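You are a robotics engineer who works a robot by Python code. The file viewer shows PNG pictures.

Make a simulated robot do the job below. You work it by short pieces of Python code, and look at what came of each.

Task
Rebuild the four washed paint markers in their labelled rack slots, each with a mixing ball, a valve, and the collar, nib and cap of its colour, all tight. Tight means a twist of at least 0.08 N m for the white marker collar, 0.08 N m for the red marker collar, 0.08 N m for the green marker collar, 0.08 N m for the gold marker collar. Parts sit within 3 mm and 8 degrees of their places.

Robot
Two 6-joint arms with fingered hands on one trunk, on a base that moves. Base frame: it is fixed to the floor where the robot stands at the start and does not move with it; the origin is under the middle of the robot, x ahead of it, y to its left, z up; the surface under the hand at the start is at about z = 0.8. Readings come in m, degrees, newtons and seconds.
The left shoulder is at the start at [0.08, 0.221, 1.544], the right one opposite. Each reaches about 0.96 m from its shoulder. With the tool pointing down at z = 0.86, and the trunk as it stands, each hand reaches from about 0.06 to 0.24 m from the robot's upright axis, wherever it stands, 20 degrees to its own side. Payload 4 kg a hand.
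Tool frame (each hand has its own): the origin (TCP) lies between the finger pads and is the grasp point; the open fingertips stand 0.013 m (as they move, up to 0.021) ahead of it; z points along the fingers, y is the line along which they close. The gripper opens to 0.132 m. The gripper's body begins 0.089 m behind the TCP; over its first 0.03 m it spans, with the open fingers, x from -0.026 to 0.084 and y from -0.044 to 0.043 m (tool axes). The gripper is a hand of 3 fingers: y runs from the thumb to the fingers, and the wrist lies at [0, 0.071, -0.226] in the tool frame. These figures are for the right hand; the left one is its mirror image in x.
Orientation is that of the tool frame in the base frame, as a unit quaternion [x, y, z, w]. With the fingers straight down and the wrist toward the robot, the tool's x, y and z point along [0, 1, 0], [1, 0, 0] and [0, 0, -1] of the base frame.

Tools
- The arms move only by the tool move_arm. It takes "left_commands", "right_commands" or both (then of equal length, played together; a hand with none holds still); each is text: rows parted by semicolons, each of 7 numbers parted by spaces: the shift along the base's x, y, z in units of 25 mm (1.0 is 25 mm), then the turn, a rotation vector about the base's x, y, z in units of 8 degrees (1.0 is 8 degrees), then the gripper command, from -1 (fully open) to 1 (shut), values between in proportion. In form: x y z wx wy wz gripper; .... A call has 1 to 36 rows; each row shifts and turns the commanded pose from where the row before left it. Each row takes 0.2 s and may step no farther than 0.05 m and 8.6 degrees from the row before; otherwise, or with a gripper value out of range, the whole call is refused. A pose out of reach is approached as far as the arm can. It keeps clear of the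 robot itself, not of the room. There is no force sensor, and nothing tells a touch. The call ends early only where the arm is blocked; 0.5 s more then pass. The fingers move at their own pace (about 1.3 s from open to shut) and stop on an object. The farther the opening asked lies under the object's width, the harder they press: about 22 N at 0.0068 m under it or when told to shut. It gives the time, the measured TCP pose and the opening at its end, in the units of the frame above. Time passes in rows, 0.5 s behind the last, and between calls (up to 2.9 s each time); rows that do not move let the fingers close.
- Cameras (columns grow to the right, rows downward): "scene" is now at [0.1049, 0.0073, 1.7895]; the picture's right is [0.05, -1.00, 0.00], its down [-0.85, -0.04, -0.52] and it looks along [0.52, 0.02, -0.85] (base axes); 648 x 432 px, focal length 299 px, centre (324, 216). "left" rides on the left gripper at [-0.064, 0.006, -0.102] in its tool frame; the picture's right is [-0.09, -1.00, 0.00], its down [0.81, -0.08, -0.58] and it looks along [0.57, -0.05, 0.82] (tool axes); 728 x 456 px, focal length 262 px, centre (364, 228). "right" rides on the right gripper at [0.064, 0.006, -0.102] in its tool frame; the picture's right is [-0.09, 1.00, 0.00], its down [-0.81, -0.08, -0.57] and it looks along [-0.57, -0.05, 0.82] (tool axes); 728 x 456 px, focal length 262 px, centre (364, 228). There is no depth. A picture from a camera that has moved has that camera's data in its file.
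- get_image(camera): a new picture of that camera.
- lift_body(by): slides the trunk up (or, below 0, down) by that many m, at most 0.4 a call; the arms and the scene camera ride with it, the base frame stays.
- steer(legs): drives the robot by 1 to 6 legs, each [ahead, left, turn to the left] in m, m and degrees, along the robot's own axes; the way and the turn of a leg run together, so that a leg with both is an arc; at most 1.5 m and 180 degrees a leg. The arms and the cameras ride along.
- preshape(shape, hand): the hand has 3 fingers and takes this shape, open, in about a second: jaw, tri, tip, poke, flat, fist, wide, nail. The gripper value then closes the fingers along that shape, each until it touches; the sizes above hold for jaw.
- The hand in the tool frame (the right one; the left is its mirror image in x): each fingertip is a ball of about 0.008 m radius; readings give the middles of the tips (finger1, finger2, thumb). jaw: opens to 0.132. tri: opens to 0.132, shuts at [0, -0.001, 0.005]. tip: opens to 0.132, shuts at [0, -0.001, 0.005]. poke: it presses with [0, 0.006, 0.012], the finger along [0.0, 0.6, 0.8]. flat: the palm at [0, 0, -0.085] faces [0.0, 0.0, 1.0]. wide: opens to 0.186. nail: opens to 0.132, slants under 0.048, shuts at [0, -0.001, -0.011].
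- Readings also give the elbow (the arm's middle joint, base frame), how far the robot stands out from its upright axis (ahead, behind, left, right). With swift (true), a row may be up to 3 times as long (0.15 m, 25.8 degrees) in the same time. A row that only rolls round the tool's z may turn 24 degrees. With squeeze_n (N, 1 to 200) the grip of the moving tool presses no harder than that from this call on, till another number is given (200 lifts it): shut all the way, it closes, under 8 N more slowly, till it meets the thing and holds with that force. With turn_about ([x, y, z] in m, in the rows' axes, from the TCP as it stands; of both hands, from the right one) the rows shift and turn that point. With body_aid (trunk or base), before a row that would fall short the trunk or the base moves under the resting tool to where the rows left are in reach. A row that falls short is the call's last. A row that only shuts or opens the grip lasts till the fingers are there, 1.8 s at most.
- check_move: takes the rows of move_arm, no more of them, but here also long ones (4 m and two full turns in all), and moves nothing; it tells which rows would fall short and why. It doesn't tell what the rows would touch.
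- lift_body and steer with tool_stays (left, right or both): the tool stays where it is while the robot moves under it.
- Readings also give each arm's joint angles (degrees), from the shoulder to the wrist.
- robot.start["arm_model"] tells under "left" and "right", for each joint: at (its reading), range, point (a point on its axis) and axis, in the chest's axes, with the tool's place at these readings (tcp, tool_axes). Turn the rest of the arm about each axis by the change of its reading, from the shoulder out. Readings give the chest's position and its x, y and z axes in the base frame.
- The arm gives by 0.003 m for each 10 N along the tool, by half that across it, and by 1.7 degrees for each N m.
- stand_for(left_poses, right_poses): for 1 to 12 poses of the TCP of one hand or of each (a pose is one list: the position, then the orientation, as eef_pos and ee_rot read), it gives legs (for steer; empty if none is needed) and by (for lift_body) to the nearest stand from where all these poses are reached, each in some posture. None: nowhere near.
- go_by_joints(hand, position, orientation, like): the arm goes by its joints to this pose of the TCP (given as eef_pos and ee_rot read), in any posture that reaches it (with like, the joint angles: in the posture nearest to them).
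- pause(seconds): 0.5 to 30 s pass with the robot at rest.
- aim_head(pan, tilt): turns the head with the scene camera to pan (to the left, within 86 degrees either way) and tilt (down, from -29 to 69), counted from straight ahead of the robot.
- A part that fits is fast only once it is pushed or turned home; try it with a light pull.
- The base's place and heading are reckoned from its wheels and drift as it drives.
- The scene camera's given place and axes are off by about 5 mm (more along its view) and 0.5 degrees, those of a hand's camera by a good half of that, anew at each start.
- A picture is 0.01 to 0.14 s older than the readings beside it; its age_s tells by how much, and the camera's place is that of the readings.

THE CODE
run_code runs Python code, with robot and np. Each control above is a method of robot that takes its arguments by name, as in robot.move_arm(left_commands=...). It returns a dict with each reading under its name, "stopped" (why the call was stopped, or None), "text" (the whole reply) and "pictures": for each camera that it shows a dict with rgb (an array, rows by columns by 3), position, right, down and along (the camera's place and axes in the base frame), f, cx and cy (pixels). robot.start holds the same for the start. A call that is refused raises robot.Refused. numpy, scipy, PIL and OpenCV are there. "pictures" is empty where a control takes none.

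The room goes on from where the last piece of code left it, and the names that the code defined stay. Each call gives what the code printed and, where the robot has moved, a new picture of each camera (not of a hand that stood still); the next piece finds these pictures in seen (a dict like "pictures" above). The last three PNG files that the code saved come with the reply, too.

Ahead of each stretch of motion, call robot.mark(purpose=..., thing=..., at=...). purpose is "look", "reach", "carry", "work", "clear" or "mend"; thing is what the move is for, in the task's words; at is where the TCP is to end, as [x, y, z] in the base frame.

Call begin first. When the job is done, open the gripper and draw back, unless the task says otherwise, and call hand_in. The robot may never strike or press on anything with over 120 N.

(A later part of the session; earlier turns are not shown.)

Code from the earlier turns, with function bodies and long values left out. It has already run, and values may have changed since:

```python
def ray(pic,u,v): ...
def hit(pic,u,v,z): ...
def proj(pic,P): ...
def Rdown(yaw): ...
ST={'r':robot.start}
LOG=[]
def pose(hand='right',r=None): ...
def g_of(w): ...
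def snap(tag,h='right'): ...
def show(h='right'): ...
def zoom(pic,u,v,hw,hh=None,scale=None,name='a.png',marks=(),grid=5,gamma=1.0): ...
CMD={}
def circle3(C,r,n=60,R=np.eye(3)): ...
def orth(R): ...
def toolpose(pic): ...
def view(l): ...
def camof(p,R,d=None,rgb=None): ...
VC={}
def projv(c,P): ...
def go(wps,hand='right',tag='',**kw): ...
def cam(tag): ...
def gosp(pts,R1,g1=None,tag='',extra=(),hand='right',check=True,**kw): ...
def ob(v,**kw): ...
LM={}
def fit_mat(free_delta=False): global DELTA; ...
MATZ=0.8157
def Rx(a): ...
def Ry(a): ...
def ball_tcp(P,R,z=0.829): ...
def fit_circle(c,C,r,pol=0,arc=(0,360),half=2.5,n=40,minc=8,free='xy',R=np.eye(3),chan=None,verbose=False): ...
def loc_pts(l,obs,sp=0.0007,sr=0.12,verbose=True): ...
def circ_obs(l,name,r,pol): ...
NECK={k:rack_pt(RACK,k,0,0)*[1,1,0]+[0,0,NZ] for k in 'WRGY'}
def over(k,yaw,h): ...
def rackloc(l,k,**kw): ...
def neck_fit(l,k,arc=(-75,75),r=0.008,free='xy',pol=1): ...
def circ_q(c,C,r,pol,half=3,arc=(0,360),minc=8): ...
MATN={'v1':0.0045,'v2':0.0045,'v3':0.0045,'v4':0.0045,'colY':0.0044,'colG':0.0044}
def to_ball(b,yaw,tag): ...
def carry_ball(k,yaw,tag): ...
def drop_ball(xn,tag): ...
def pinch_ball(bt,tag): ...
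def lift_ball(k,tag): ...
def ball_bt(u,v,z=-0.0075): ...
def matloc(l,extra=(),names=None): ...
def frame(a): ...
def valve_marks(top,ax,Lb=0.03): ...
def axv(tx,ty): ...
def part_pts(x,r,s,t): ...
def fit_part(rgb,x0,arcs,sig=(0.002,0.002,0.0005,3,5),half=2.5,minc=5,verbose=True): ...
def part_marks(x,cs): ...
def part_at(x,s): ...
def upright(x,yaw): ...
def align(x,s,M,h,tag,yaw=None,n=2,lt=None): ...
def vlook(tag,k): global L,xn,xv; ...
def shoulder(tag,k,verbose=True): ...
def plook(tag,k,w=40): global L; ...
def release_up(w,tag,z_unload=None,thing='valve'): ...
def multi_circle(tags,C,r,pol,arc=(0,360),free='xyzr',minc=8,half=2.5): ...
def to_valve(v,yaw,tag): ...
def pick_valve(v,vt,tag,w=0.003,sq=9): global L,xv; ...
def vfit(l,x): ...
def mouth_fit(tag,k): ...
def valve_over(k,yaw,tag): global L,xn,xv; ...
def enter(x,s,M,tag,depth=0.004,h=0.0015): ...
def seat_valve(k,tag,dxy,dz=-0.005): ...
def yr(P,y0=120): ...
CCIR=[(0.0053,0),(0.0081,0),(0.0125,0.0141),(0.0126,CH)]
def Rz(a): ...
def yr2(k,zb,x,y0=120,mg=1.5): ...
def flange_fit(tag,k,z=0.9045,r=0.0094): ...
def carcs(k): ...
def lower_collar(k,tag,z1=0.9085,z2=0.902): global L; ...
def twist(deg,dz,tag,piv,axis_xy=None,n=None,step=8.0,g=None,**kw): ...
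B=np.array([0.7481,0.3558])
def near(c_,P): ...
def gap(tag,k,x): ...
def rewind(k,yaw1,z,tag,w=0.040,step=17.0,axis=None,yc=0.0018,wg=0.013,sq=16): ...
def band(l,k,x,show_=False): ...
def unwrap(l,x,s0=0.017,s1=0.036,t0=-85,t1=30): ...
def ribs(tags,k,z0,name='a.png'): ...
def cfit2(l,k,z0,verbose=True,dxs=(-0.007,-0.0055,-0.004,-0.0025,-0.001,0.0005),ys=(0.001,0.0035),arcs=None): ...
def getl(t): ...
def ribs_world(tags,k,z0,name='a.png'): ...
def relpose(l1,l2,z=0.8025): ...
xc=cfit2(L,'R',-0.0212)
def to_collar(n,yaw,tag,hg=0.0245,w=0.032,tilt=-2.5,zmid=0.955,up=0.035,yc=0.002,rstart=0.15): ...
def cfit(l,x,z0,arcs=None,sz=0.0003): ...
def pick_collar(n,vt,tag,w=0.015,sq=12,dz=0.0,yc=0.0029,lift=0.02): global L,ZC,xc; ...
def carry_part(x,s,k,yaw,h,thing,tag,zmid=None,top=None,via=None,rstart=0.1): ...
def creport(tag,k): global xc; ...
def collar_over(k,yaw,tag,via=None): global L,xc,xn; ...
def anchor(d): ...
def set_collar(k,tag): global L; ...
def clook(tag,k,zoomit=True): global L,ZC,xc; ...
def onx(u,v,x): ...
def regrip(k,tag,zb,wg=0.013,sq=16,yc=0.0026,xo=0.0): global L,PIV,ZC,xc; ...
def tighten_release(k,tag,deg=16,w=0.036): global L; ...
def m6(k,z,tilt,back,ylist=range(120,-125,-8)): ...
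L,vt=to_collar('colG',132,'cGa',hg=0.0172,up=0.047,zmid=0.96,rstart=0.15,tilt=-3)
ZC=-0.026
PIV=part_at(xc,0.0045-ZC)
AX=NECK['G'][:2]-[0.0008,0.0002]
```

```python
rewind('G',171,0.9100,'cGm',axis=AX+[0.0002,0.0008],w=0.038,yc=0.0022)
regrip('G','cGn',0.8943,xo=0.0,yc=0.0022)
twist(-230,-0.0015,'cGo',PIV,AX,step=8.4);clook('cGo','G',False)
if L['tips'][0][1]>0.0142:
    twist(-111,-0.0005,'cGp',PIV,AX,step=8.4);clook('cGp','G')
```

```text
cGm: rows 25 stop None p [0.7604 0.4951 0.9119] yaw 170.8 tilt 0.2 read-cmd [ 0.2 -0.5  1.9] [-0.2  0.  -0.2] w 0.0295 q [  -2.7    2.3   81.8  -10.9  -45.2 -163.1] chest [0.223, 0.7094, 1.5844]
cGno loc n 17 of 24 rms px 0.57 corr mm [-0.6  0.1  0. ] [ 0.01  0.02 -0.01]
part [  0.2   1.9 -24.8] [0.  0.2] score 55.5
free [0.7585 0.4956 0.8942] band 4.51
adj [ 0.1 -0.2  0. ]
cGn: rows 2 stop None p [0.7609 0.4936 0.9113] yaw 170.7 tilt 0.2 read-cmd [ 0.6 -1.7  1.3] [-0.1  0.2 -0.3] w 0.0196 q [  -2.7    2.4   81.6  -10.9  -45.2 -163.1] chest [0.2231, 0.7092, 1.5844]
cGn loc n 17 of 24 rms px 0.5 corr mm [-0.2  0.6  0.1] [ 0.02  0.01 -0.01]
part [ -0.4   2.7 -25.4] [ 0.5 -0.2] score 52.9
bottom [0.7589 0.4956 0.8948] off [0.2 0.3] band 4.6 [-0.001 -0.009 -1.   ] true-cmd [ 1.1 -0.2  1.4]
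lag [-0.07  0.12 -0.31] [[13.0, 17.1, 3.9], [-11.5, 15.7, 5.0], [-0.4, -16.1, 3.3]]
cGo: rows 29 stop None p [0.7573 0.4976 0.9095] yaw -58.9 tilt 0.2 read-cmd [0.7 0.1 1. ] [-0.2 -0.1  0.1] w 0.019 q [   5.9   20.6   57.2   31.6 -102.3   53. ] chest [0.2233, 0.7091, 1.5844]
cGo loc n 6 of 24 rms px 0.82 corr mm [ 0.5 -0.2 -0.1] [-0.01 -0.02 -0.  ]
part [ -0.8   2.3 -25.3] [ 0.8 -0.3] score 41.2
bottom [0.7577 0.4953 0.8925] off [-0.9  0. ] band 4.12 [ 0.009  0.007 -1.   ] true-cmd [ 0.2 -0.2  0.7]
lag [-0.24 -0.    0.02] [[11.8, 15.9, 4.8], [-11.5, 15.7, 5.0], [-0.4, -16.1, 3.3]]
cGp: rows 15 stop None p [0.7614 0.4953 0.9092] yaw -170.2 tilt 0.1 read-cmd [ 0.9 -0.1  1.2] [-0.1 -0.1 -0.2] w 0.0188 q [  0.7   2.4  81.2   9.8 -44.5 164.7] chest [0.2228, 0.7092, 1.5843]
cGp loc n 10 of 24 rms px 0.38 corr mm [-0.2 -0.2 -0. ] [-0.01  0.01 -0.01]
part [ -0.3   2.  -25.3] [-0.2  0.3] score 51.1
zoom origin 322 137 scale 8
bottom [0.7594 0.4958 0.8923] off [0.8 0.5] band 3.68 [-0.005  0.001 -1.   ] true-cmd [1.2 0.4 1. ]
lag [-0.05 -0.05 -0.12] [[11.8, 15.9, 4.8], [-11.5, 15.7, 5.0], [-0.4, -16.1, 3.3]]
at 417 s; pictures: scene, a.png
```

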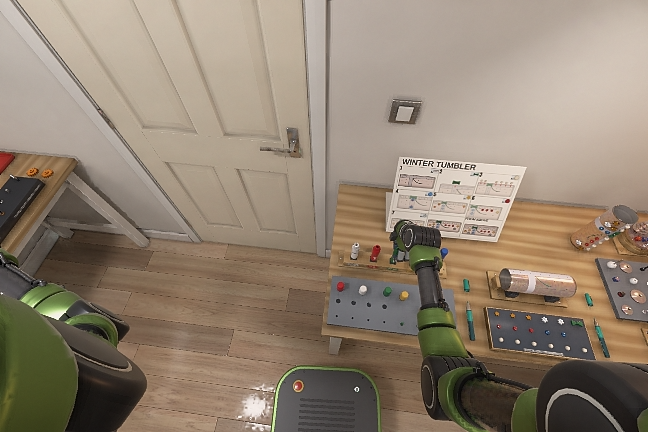

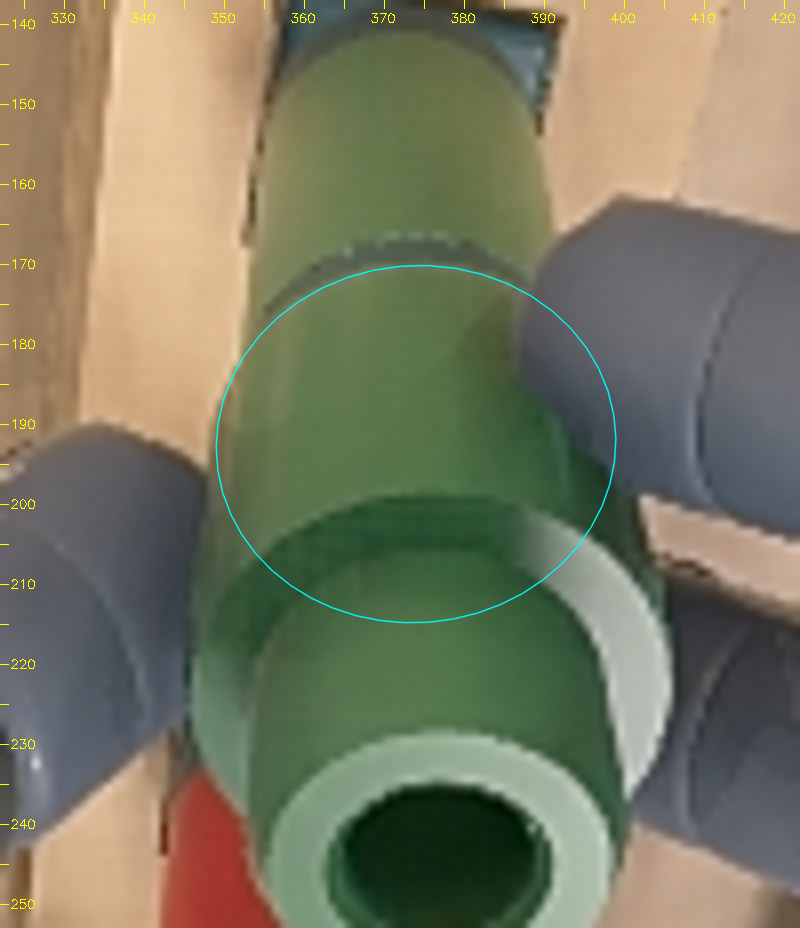

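```python
rewind('G',171,0.9095,'cGq',axis=AX+[0.0002,0.0008],w=0.038,yc=0.0022)
regrip('G','cGr',0.8923,xo=0.0,wg=0.012,sq=20,yc=0.0022)
twist(-86,-0.001,'cGs',PIV,AX,step=8.0);clook('cGs','G')
```

```text
cGq: rows 25 stop None p [0.761  0.4957 0.9097] yaw 170.8 tilt 0.2 read-cmd [0.8 0.1 0.2] [ 0.2 -0.  -0.2] w 0.0292 q [  -2.7    2.3   81.4  -10.6  -44.7 -163.3] chest [0.2231, 0.7093, 1.5844]
cGro loc n 16 of 24 rms px 0.47 corr mm [-0.3  0.   0. ] [0.   0.02 0.  ]
part [  0.3   2.4 -24.8] [ 0.2 -0.2] score 49.1
free [0.7588 0.496  0.8926] band 3.65
adj [-0.2 -0.4  0. ]
cGr: rows 2 stop None p [0.76   0.496  0.9098] yaw 170.9 tilt 0.2 read-cmd [-0.   0.8  0.3] [ 0.   0.2 -0.1] w 0.0201 q [  -2.7    2.3   81.6  -10.5  -45.  -163.5] chest [0.223, 0.7093, 1.5844]
cGr loc n 16 of 24 rms px 0.29 corr mm [ 0.2 -0.6 -0.1] [-0.02 -0.01 -0.01]
part [  0.7   2.3 -25.2] [-0.2 -0.4] score 51.5
bottom [0.7584 0.4955 0.8932] off [-0.3  0.3] band 3.51 [ 0.008  0.003 -1.   ] true-cmd [0.4 0.6 0.6]
lag [ 0.03  0.03 -0.06] [[11.9, 17.1, 4.8], [-11.3, 15.1, 3.9], [0.2, -16.1, 2.9]]
cGs: rows 12 stop None p [0.7578 0.4916 0.9101] yaw 85.4 tilt 0.2 read-cmd [-0.5 -1.3  1.6] [ 0.1 -0.1  0.4] w 0.02 q [ -9.1  15.6  64.4 -38.4 -90.8 -72.9] chest [0.2216, 0.7102, 1.5848]
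cGs loc n 22 of 24 rms px 0.54 corr mm [-0.1  1.1  0.3] [ 0.01  0.01 -0.02]
part [ -2.3   2.1 -25.4] [ 0.7 -0. ] score 39.7
zoom origin 322 137 scale 8
bottom [0.7604 0.4953 0.8933] off [1.8 0. ] band 4.01 [-0.011  0.002 -1.   ] true-cmd [0.2 0.4 1.4]
lag [ 0.06 -0.07  0.31] [[12.1, 15.1, 4.3], [-11.7, 16.6, 5.2], [0.2, -16.1, 2.9]]
at 427 s; pictures: scene, right, a.png
```

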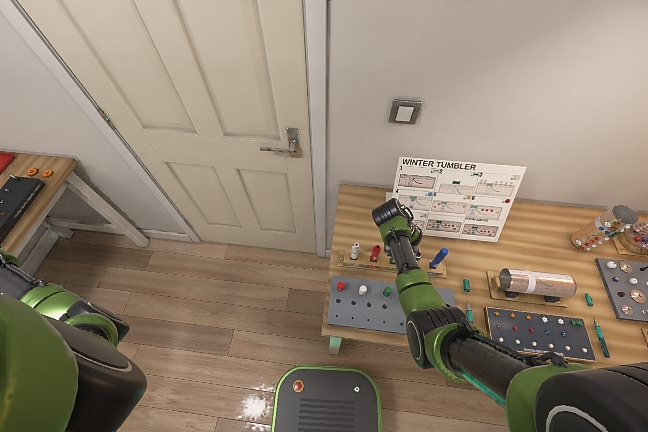

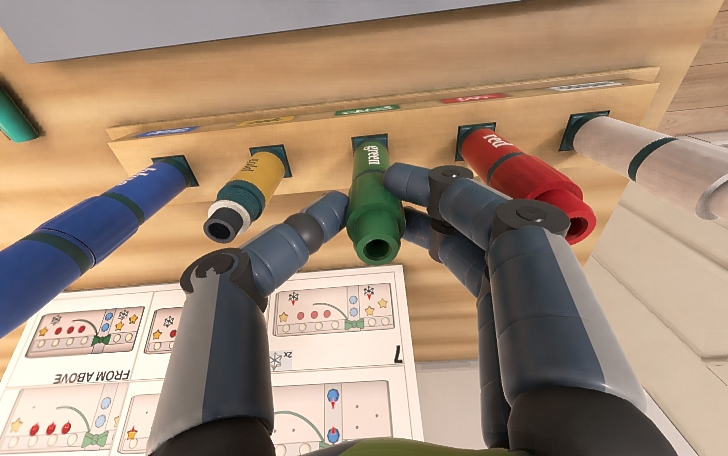

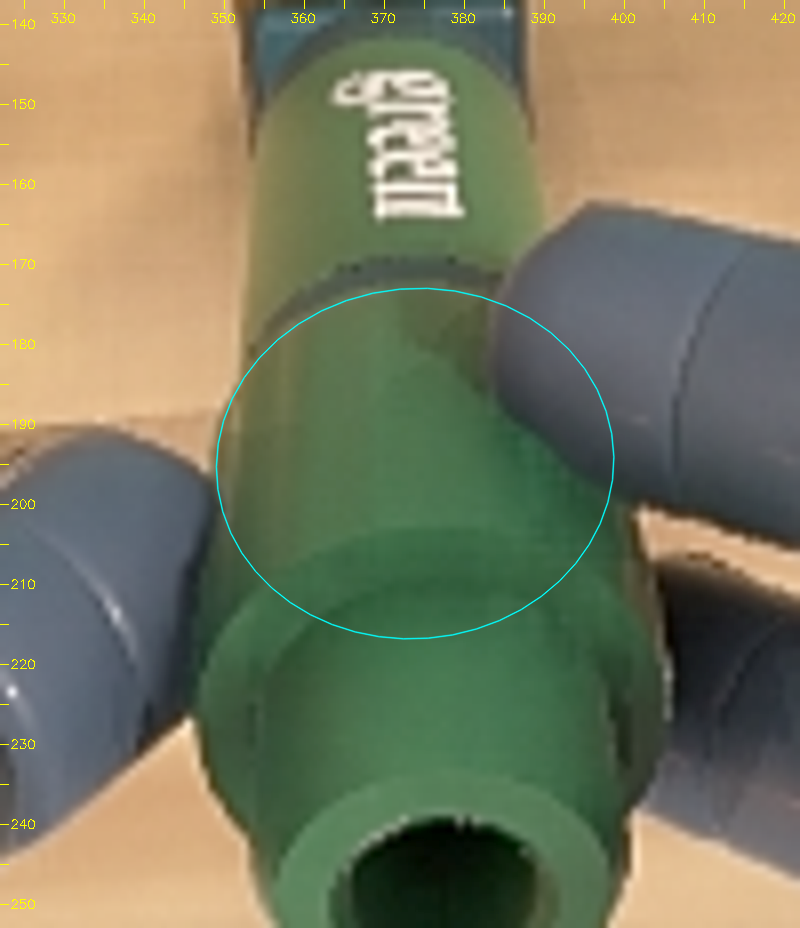

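```python
tighten_release('G','cGt')
```

```text
cGt: rows 3 stop None p [0.7577 0.492  0.9097] yaw 69.3 tilt 0.1 read-cmd [-0.1 -1.4  1.2] [-0.1  0.   0.3] w 0.0192 q [ -8.4  19.1  59.2 -34.7 -98.5 -59.8] chest [0.222, 0.7103, 1.5848]
cGt loc n 17 of 24 rms px 0.16 corr mm [ 0.3  1.3 -0.2] [ 0.03 -0.01  0.02]
part [ -6.2   1.5 -25.3] [ 3.1 -0.2] score 43.1
zoom origin 322 137 scale 8
bottom [0.7626 0.4933 0.8926] off [ 4. -2.] band 4.46 [-0.05   0.013 -0.999] true-cmd [0.7 0.  0.7]
lag [-0.14 -0.1   0.33] [[12.5, 11.1, 3.4], [-11.9, 17.4, 5.6], [0.2, -16.1, 2.9]]
cGtr: rows 1 stop None p [0.758  0.4936 0.9083] yaw 69.0 tilt 0.1 read-cmd [ 0.2  0.2 -0.2] [-0.1  0.   0. ] w 0.0362 q [ -8.4  19.2  58.9 -34.6 -98.6 -59.6] chest [0.2233, 0.7098, 1.5831]
cGtr loc n 18 of 24 rms px 0.51 corr mm [ 1.2 -0.3 -0. ] [-0.   -0.03  0.02]
lag after [-0.18 -0.04  0.03]
n 157 med px 0.22708152179612284 shift mm [ 0.91 -0.47 -0.37] turn deg [ 0.011  0.121 -0.336]
twist ~ 0.2 N m
part [ -0.2   2.1 -25.2] [0.6 0.1] score 49.1
bottom off [  1.4  -0.1 -13.5] top off [ 1.7 -0.2 28.5]
at 430 s; pictures: scene, right, a.png
```

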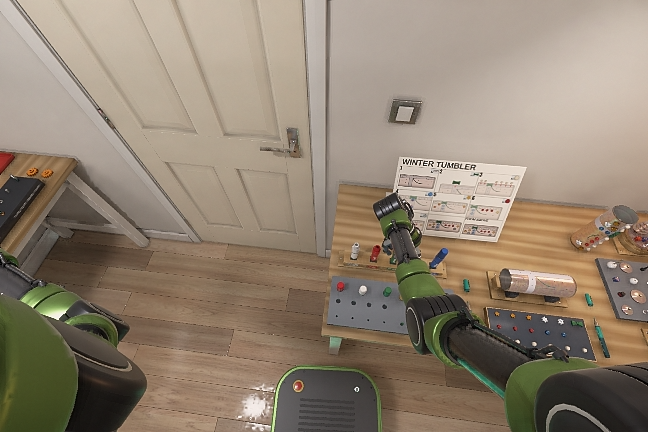

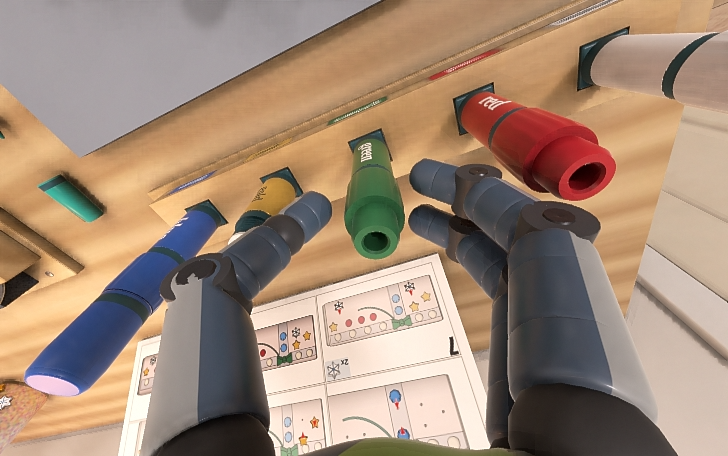

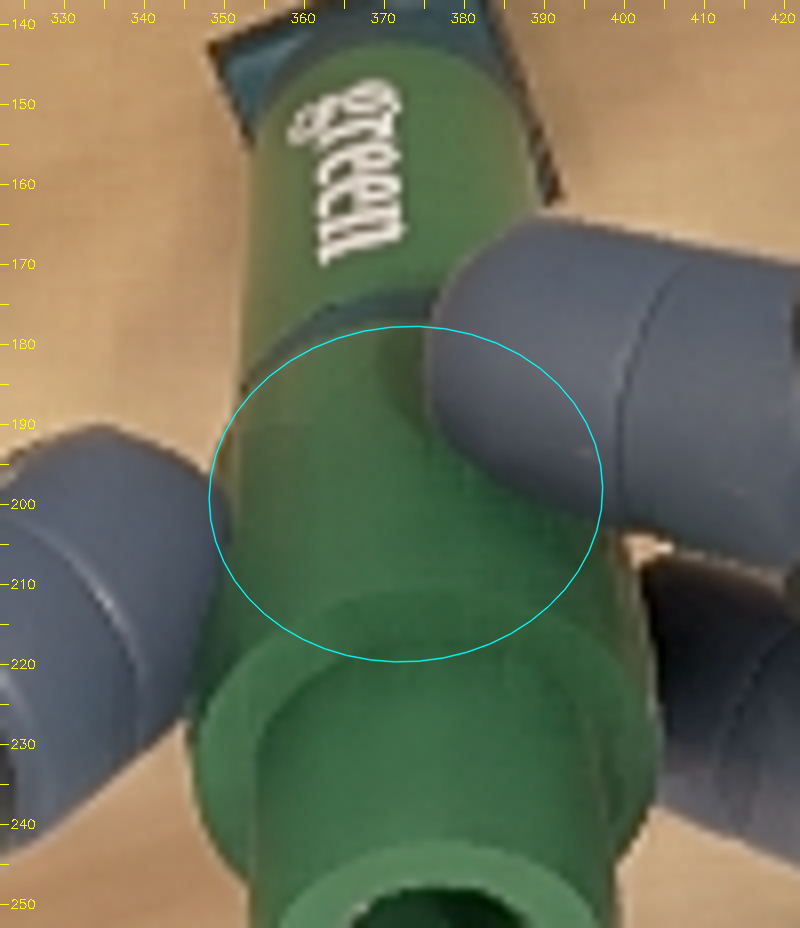

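```python
p,R=CMD['right'];Rv=Rdown(135)@Rx(-5)
T=np.array([*LM['colY'][:2],0.885])-Rv@np.array([0,0.0025,0]);T[2]=0.885
robot.mark(purpose='reach',thing='gold marker collar',at=[round(T[0],3),round(T[1],3),0.855])
T1=T+[0.05,0,0]
gosp([p+[0,0,0.045],[0.70,0.46,0.955],T1+[0.002,0.002,0.025],T1],Rv,g_of(0.024),tag='cY0',step=0.02,rstart=0.12,rend=0.9,gstart=0.3,gend=0.8,rad=0.025)
r=robot.steer(legs=[[-0.05,0,0]]);ST['r']=r;show();print(r['text'][:600])
L=snap('cY1');print(view(L)[0],CMD['right'][0]-[0.05,0,0])
c_=camof(*view(L),rgb=L['pic']['rgb'])
zoom(c_,364,228,364,228,scale=2,grid=0,marks=[projv(c_,circle3(LM[n],r)) for n,r in MATN.items() if 0<proj(c_,LM[n])[0]<728])
```

```text
cY0: rows 14 stop None p [0.6461 0.404  0.8873] yaw 134.7 tilt 5.3 read-cmd [1.  0.5 2.3] [ 0.3  0.2 -0.3] w 0.0237 q [   9.1   -8.7   90.   -24.3  -54.6 -134.3] chest [0.2221, 0.7092, 1.5845]
t 434.7 stop None p [0.5968 0.4017 0.8849] yaw 135.2 tilt 5.13 w 0.0241 q [   9.1   -8.7   89.9  -24.2  -54.2 -134.7] chest [0.1735, 0.7093, 1.5832]
clock: 434.7
left_eef_pos: [0.424, 1.4488, 1.0515]
left_ee_rot: [0.707, 0.707, -0.002, 0.0]
left_gripper_width: 0.1323
left_shape: jaw
left_fingertips: [[-0.0119, 0.0739, 0.0051], [0.0123, 0.0739, 0.0055], [-0.0001, -0.0754, 0.0042]]
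left_joint angles: [64.9, 31.7, 0.0, 63.7, -38.3, -110.1, -73.7]
left_elbow: [0.3466, 1.1381, 1.2831]
right_eef_pos: [0.5968, 0.4017, 0.8849]
right_ee_rot: [-0.384, 0.922, 0.041, -0.018]
right_gripper_width: 0.0241
right_shape: tri
right_fingertips: [[0.0117, 0.0192, 0.0058], [-0.0124, 0.0204, 0.0053], [0.0004, -0.021, 0.0037]]
right_joint angles: [9.1, -8.7, 0.0,
[0.59735445 0.40289298 0.88502607] [0.59506606 0.40346781 0.885     ]
zoom origin 0 0 scale 2
at 435 s; pictures: scene, right, left, a.png
```

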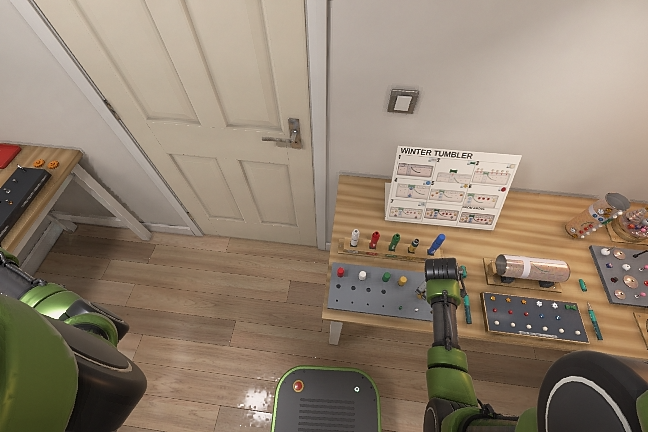

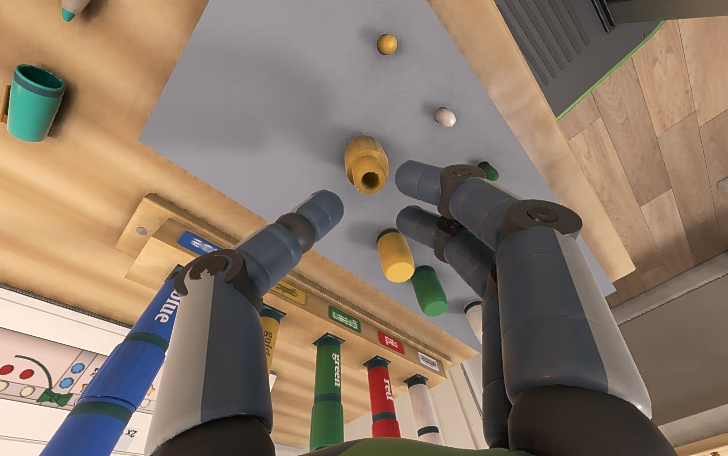

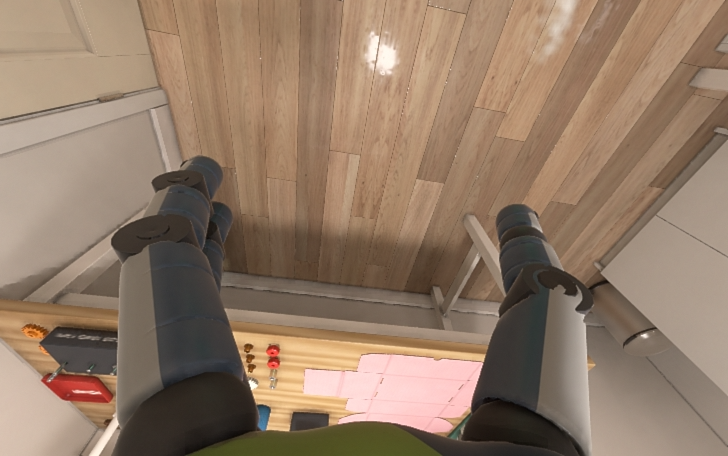

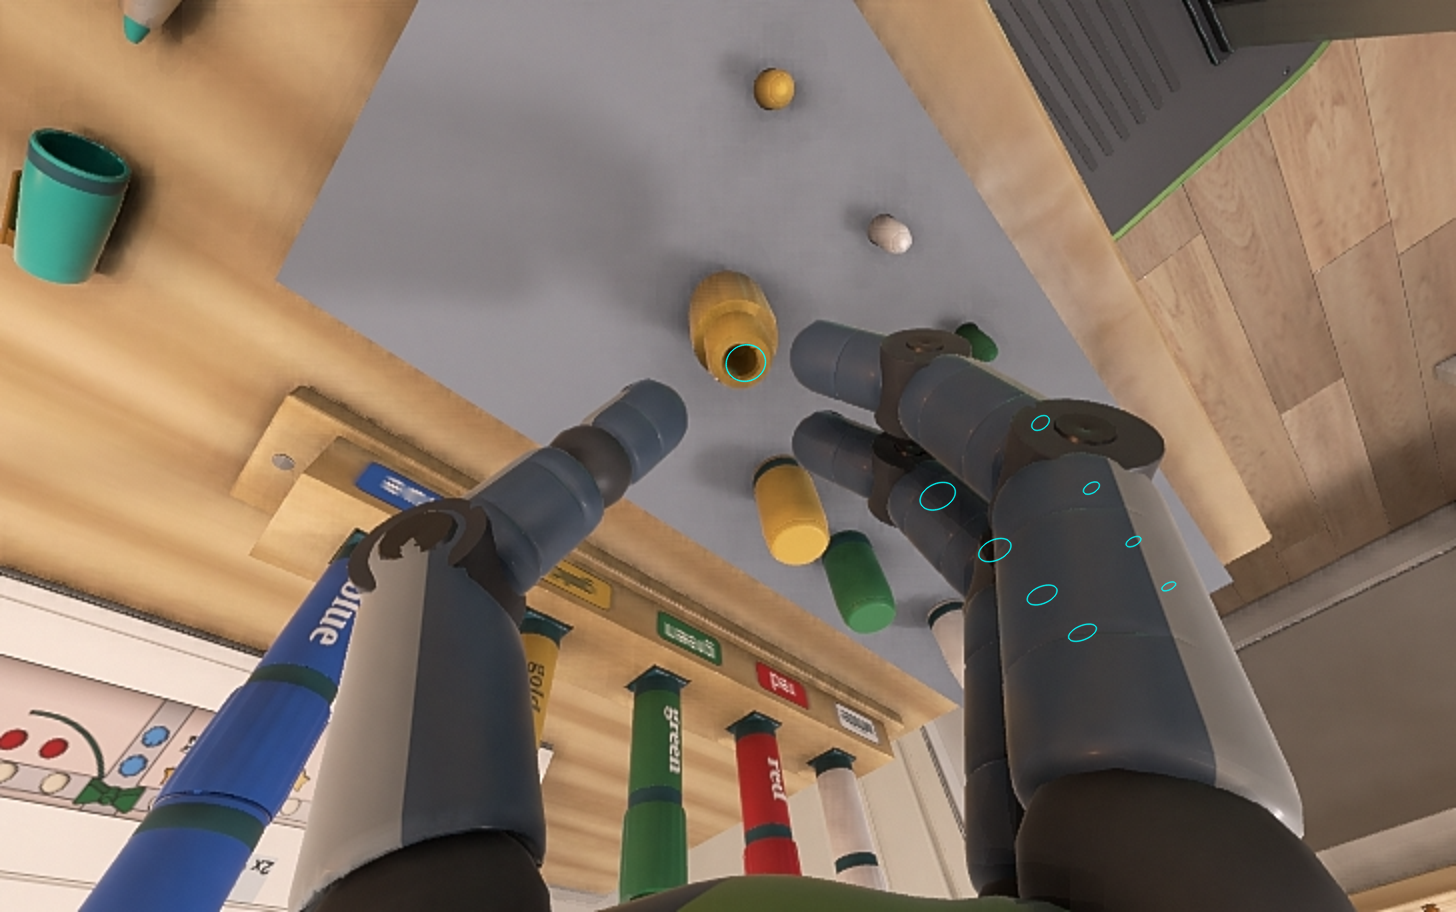

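```python
x=fit_circle(c_,LM['colY'],0.0053,pol=1,half=3.5,verbose=True);print('drift',((x[:3]-LM['colY'])*1000).round(1))
p,R=view(L);CMD['right']=(p-[0,0,0.0005],R)
Rv=Rdown(135)@Rx(-5);P=np.array([x[0],x[1],MATZ+0.0352]);T=P-Rv@np.array([0,0.0025,0.0045]);T[2]-=0.0004
go([dict(p=T,R=Rv,n=4)],tag='cYa')
L=snap('cYa');p,R=view(L);VC['cYa']=(p,R);ZC=(R.T@(x[:3]-p))[2];print(ZC)
xc=cfit2(L,'Y',ZC,dxs=(-0.002,0,0.002),ys=(0.001,0.003));zoom(L['pic'],372,195,55,50,scale=8,gamma=0.7,marks=part_marks(xc,CCIR));print((L['tips']*1000).round(1))
```

```text
circle [0.594  0.4042 0.8577 0.0053] n 36 rms 0.62
drift [ 0.7 -1.   0. ]
cYa: rows 4 stop None p [0.5962 0.4035 0.8575] yaw 135.2 tilt 5.1 read-cmd [0.1 1.3 2.7] [0.  0.2 0.2] w 0.0241 q [   9.    -7.5   83.6  -25.9  -49.5 -131.8] chest [0.1734, 0.7095, 1.5843]
1.0333055348227257e-05
part [-0.3  2.  -0. ] [ 0.2 -5.2] score 50.5
zoom origin 317 145 scale 8
[[ 11.7  19.2   5.8]
 [-12.4  20.4   5.3]
 [  0.4 -21.    3.7]]
at 436 s; pictures: scene, right, a.png
```

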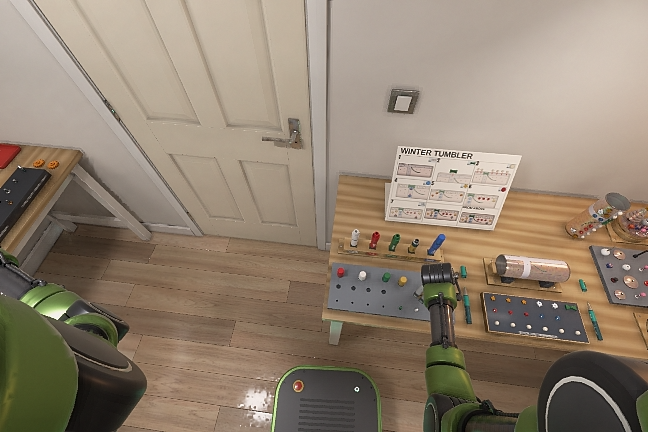

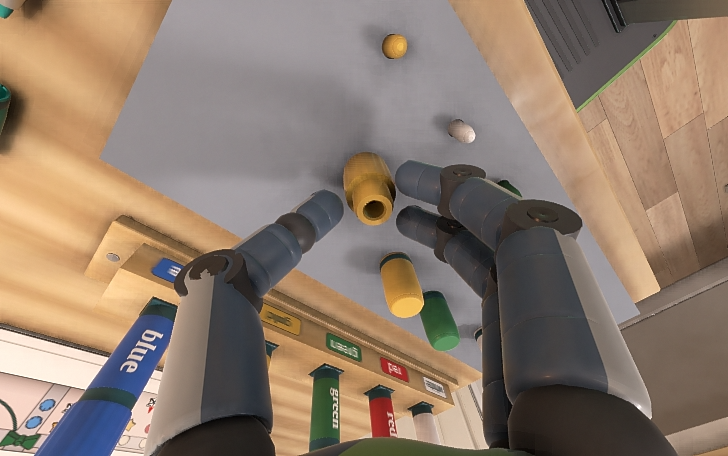

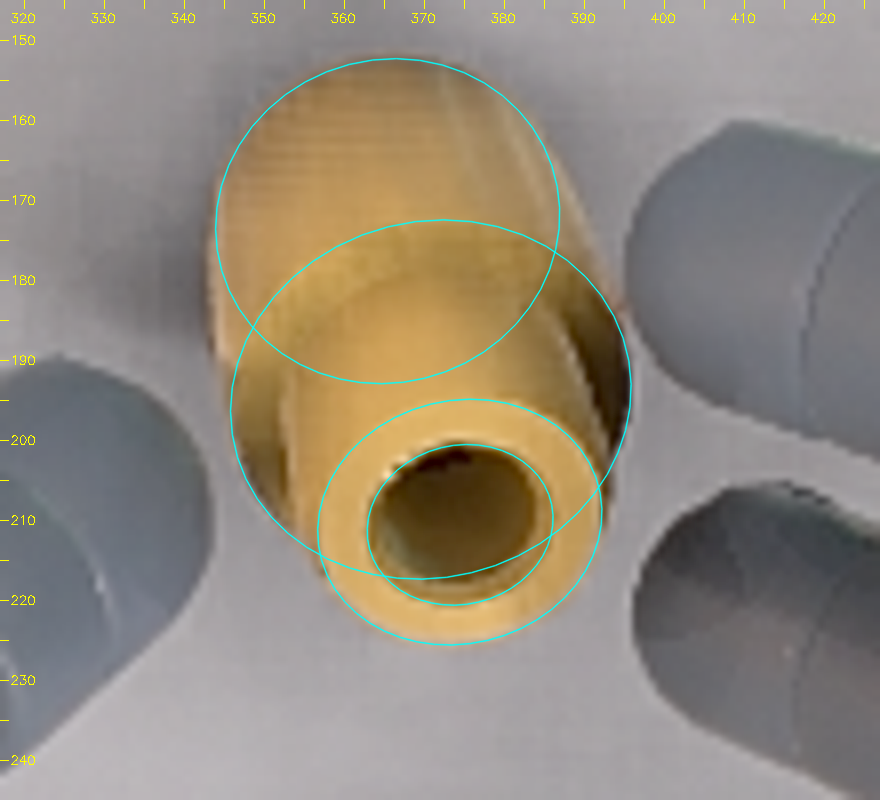

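```python
anchor([0.0,0.0005,0.0019])
vt=xc[:3].copy()
pick_collar('colY',vt,'cY',w=0.005,sq=12,dz=-0.002,yc=0.0026)
for zb in (0.892,0.8975): print(zb,yr2('Y',zb,xc,mg=1))
```

```text
adj [ 0.6 -0.2 -2. ]
cYc: rows 3 stop None p [0.5969 0.4036 0.8546] yaw 135.2 tilt 5.1 read-cmd [ 0.2  1.2 -0.1] [0.  0.2 0.2] w 0.0114 q [   9.1   -7.3   83.1  -26.1  -49.2 -131.7] chest [0.1739, 0.7095, 1.5843]
[[12.5, 13.6, 5.3], [-11.2, 13.0, 4.6], [-0.3, -12.6, 2.8]]
cYd: rows 2 stop None p [0.5968 0.4014 0.8737] yaw 135.2 tilt 5.1 read-cmd [ 0.1 -1.  -1. ] [0.  0.2 0.2] w 0.0108 q [   9.2   -8.4   87.6  -24.8  -52.2 -133.7] chest [0.1738, 0.7095, 1.5843]
[[12.5, 13.6, 5.3], [-11.4, 11.3, 5.7], [-0.3, -12.6, 2.8]]
part [ 0.2  3.4 -2.1] [ 0.8 -6. ] score 49.3
zoom origin 317 155 scale 9
0.892 [(-180, [8.0, 14.0, 71.0, 6.0, -52.0, 170.0], 110, 44), (166, [7.0, 14.0, 72.0, -5.0, -52.0, -171.0], 66, 68)]
0.8975 [(-180, [8.0, 14.0, 73.0, 6.0, -53.0, 170.0], 111, 46), (166, [7.0, 13.0, 73.0, -4.0, -53.0, -171.0], 67, 69)]
at 438 s; pictures: scene, right, a.png
```

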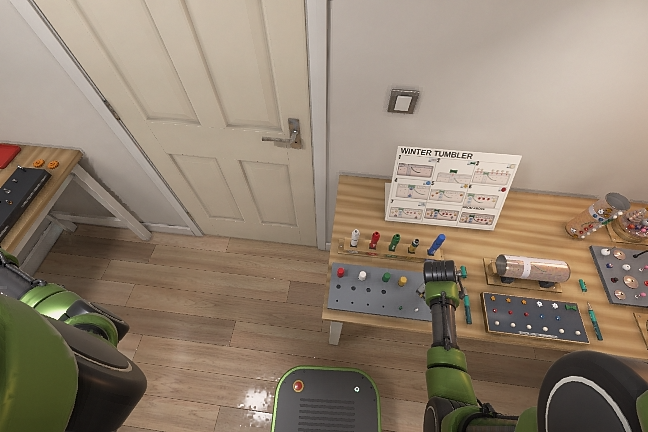

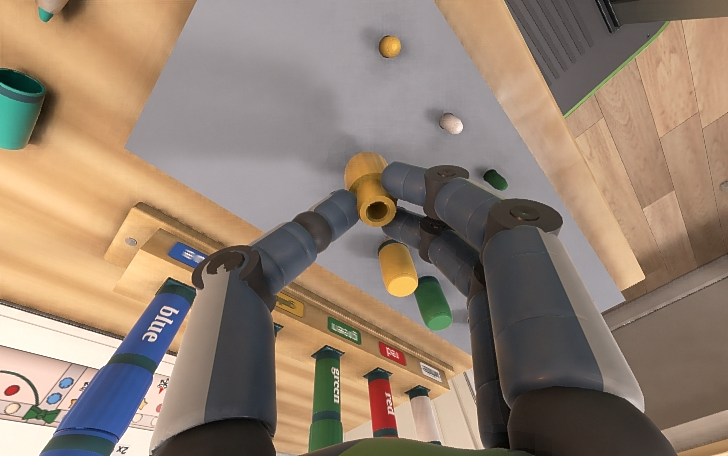

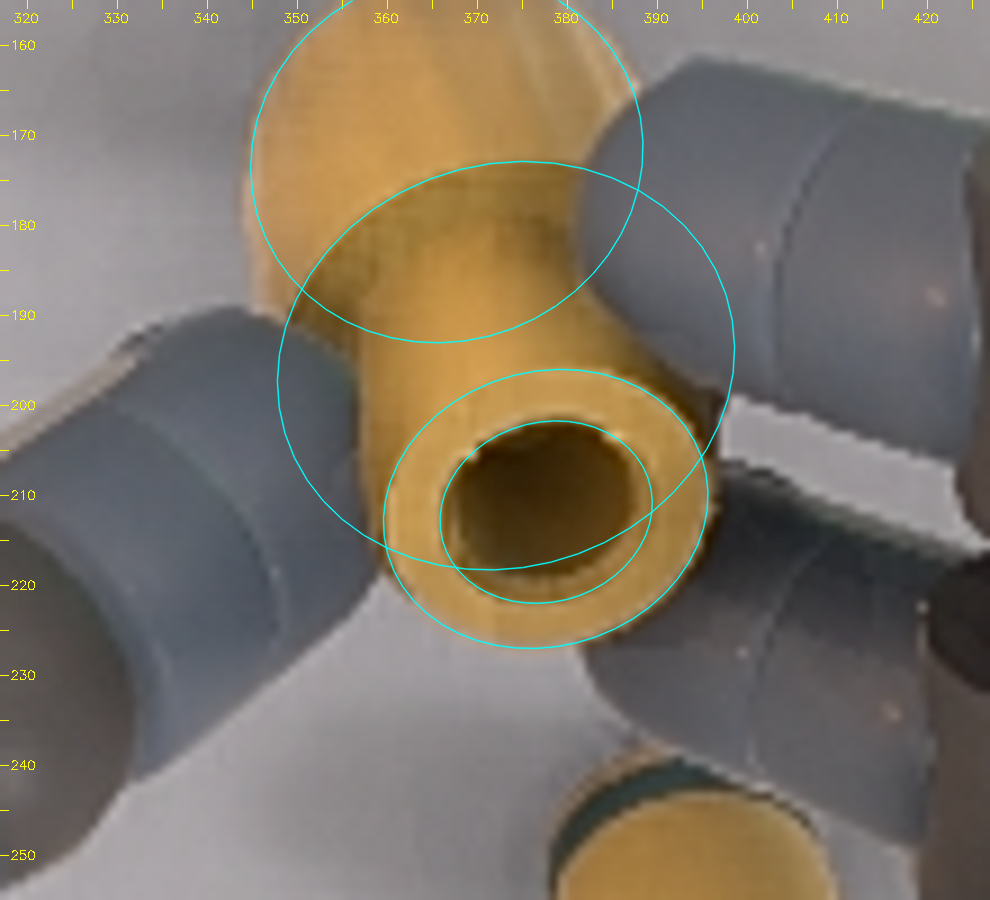

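```python
VOFF=np.array([-0.0006,0.0009,0.0])
def view(l):
    pt,Rt=toolpose(l['pic']); p=(pt+l['p'])/2; R=orth(Rt*0.6+l['R']*0.4); return p+l.get('off',0),R
def snap(tag,h='right'):
    pic=robot.get_image(camera=h)['pictures'][h]; p,R=pose(h); r=ST['r']
    LOG.append(dict(tag=tag,hand=h,p=p,R=R,pic=pic,tips=np.array(r[h+'_fingertips']),w=r[h+'_gripper_width'],off=VOFF.copy())); return LOG[-1]
for t in ('cY1','cYa','cYc','cYd'): getl(t)['off']=VOFF.copy()
anchor(VOFF+[0,0,-0.0008]);ZC=-0.0025
collar_over('Y',162,'cYe',via=(0.67,0.425))
p,R=rackloc(L,'Y',sp=0.003,sr=0.2);print('view err',((p-view(L)[0])*1000).round(1))
```

```text
cYe: rows 11 stop None p [0.7578 0.4247 0.962 ] yaw 161.9 tilt 5.9 read-cmd [ 1.4 -0.1  1.5] [-0.  -0.2 -0.2] w 0.0105 q [   6.4   12.5   78.4   -6.9  -57.4 -165.9] chest [0.1738, 0.7082, 1.5842]
[[0.0125, 0.0136, 0.0053], [-0.0114, 0.0113, 0.0057], [-0.0003, -0.0126, 0.0028]]
cYe loc n 13 of 24 rms px 0.9 corr mm [-0.6 -0.7 -0.1] [-0.04  0.04  0.01]
circle [0.7532 0.426  0.9045 0.0094] n 40 rms 0.12
part [ 0.6  3.1 -2.5] [ 0.  -5.7] score 54.2
zoom origin 322 137 scale 8
bottom z 0.9224 bottom-flange [ 0.6  0.7 17.9] [ 0.     0.014 -1.   ] true-cmd [0.3 1.  1.1]
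cYe loc n 12 of 24 rms px 0.68 corr mm [-1.1 -0.8 -0.2] [-0.01  0.01 -0.07]
view err [-1.1 -0.8 -0.2]
at 441 s; pictures: scene, right, a.png
```

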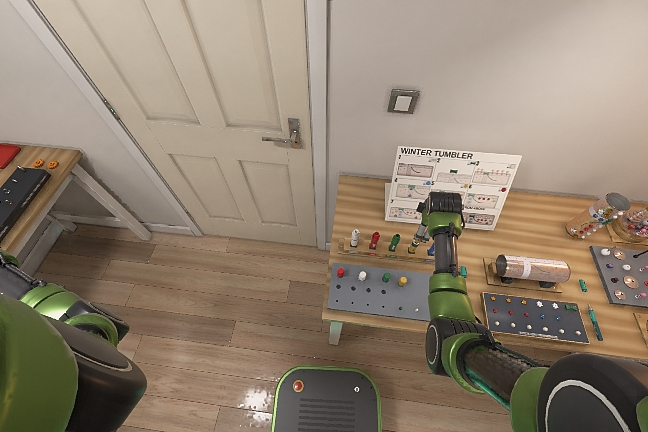

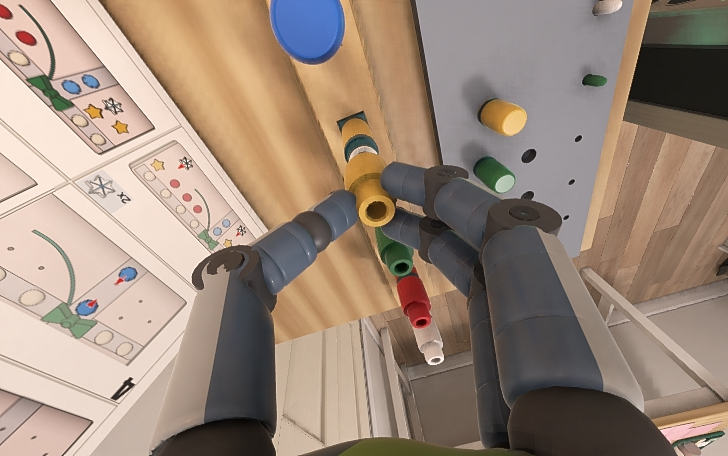

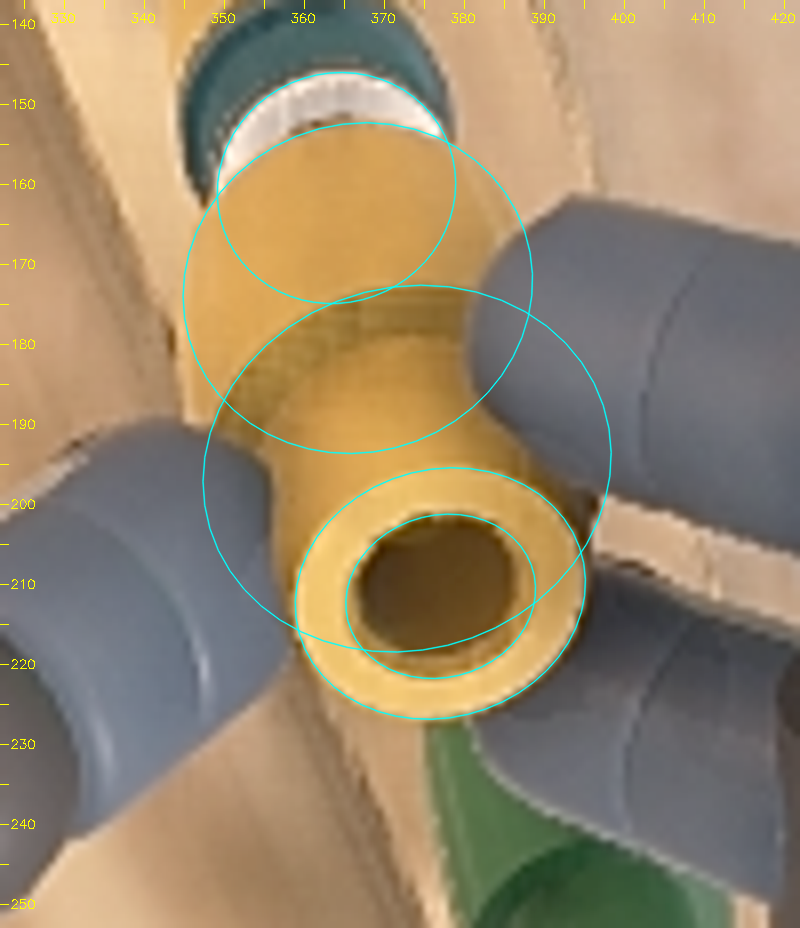

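```python
VOFF=np.array([-0.0012,0.0003,0.0]);L['off']=VOFF.copy();rackloc(L,'Y');xn=flange_fit('cYe','Y');creport('cYe','Y')
set_collar('Y','cYf')
```

```text
cYe loc n 11 of 24 rms px 0.45 corr mm [ 0.1 -0.2 -0. ] [-0.01 -0.01  0.03]
circle [0.7533 0.4259 0.9045 0.0094] n 40 rms 0.12
part [ 0.6  3.1 -2.5] [-0.  -5.7] score 54.4
zoom origin 322 137 scale 8
bottom z 0.9225 bottom-flange [ 0.6  0.7 18. ] [ 0.001  0.015 -1.   ] true-cmd [0.4 0.9 1.2]
shift [ -0.5   0.1 -13.4] [-0.9  0.1  0.1]
cYf: rows 5 stop None p [0.7566 0.4235 0.9415] yaw 161.8 tilt 5.8 read-cmd [ 0.7 -1.4  0.9] [ 0.4 -0.1 -0.3] w 0.0105 q [   6.3   12.8   74.7   -7.9  -53.9 -165.2] chest [0.1738, 0.7082, 1.5842]
cYf loc n 14 of 24 rms px 0.63 corr mm [0.5 0.3 0.1] [ 0.02 -0.03 -0.  ]
part [ 0.7  3.1 -2.5] [ 0.2 -5.7] score 53.4
zoom origin 322 137 scale 8
bottom z 0.9023 bottom-flange [-0.5 -1.3 -2.2] [ 0.001  0.003 -1.   ] true-cmd [-0.2 -0.7  0.8]
cYf2: rows 2 stop None p [0.7576 0.4249 0.937 ] yaw 161.8 tilt 5.8 read-cmd [ 1.7 -0.   2.6] [ 0.4 -0.1 -0.3] w 0.0104 q [   6.2   13.    73.6   -8.   -53.  -165. ] chest [0.173, 0.7097, 1.5834]
cYf2 loc n 13 of 24 rms px 0.9 corr mm [ 0.  -0.6 -0.1] [-0.03 -0.    0.08]
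part [ 0.5  2.9 -2.5] [ 0.4 -5.5] score 52.9
zoom origin 322 137 scale 8
bottom z 0.8979 bottom-flange [ 0.2 -0.4 -6.6] [-0.004  0.002 -1.   ] true-cmd [0.5 0.2 2.7]
band (np.float64(4.94), np.float64(0.65))
at 443 s; pictures: scene, right, a.png
```

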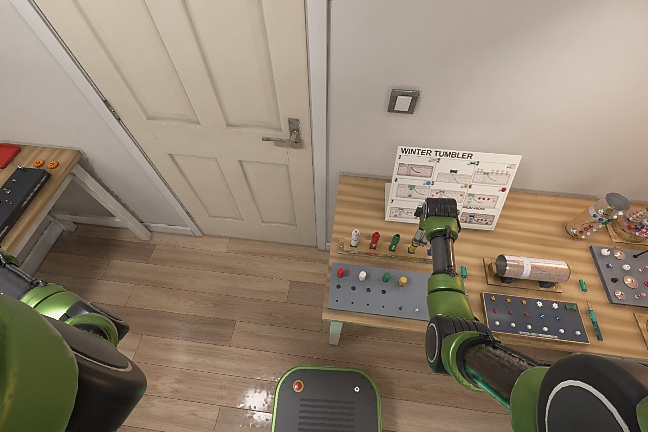

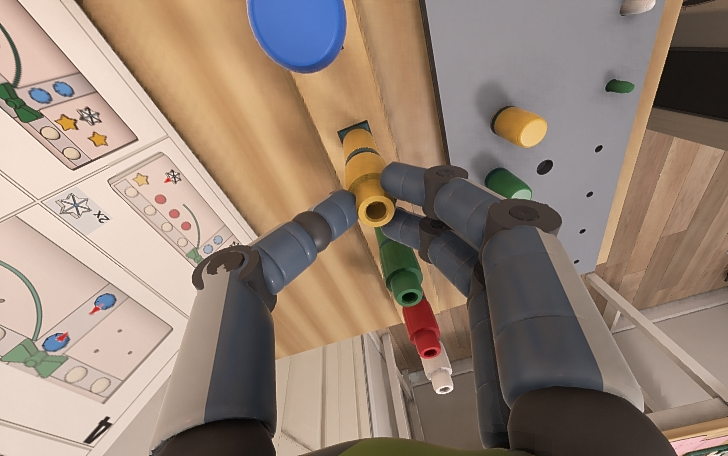

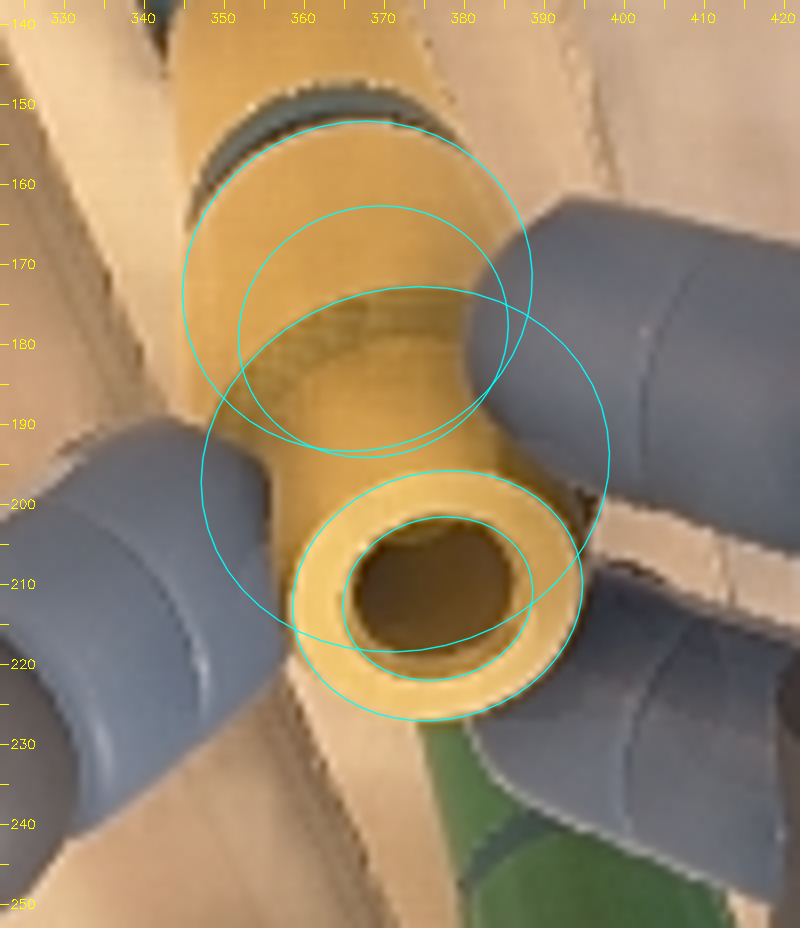

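```python
sc=robot.get_image(camera='scene')['pictures']['scene']
bl=hit(sc,386.5,220,0.8025);br=hit(sc,494,229,0.8025);print(bl,br)
e=(br-bl)/np.linalg.norm(br-bl)
for (u,v),b in (((398,146),bl),((521,154),br)):
    o,d=ray(sc,u,v);t=((b-o)@e)/(d@e);print('top',(o+t*d).round(3))
zoom(sc,450,190,85,55,scale=6)
```

```text
[0.8957522 0.492909  0.8025   ] [0.87568862 0.07406757 0.8025    ]
top [1.063 0.485 1.043]
top [1.031 0.067 1.058]
zoom origin 365 135 scale 6
at 443 s; pictures: a.png
```

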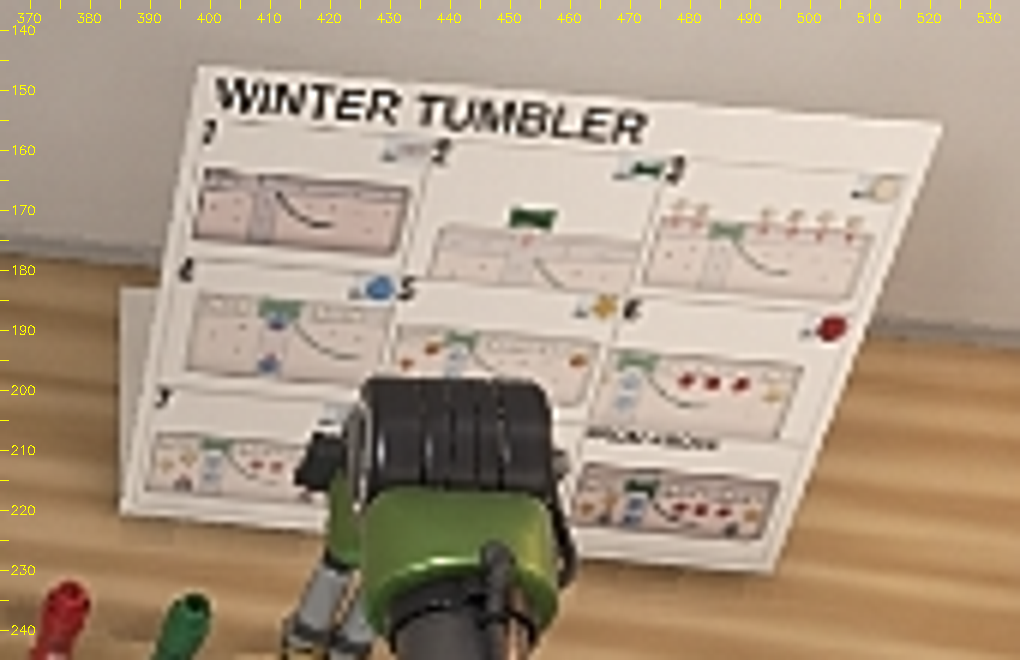

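```python
ZC=-0.0025;PIV=part_at(xc,0.0045-ZC);AX=NECK['Y'][:2]-[0.0003,0.0000]
robot.mark(purpose='work',thing='gold marker collar',at=[0.753,0.426,0.932])
twist(-56,-0.0001,'cYg',PIV,AX,step=8.4);clook('cYg','Y',False)
p,R=VC['cYg'];Bt=np.array([*B,0.960]);bt=R.T@(Bt-p);print('blue top in tool',(bt*1000).round(1),'radius',np.hypot(bt[0],bt[1]))
c_=cam('cYg');zoom(c_,220,220,150,110,scale=4,gamma=0.8,marks=[projv(c_,circle3(Bt,0.0105))],grid=10)
```

```text
cYg: rows 8 stop None p [0.7553 0.4222 0.9364] yaw 105.9 tilt 5.9 read-cmd [ 0.9 -0.9  2.1] [ 0.1 -0.3 -0.2] w 0.0109 q [   2.5   18.    66.6  -33.3  -75.  -102.2] chest [0.1733, 0.7097, 1.5834]
cYg loc n 21 of 24 rms px 0.43 corr mm [ 0.4 -0.5  0.1] [-0.04 -0.02  0.04]
part [ 0.4  2.9 -2.6] [ 0.4 -5.3] score 52.8
bottom [0.7532 0.4252 0.8976] off [-0.1 -0.4] band 4.79 [-0.003  0.008 -1.   ] true-cmd [ 0.2 -0.7  2.4]
lag [ 0.03 -0.34 -0.17] [[12.0, 12.5, 5.1], [-11.4, 11.3, 5.7], [-0.5, -13.4, 3.1]]
blue top in tool [ 24.3 -59.7 -29.6] radius 0.0644067748342313
zoom origin 70 110 scale 4
at 446 s; pictures: scene, right, a.png
```

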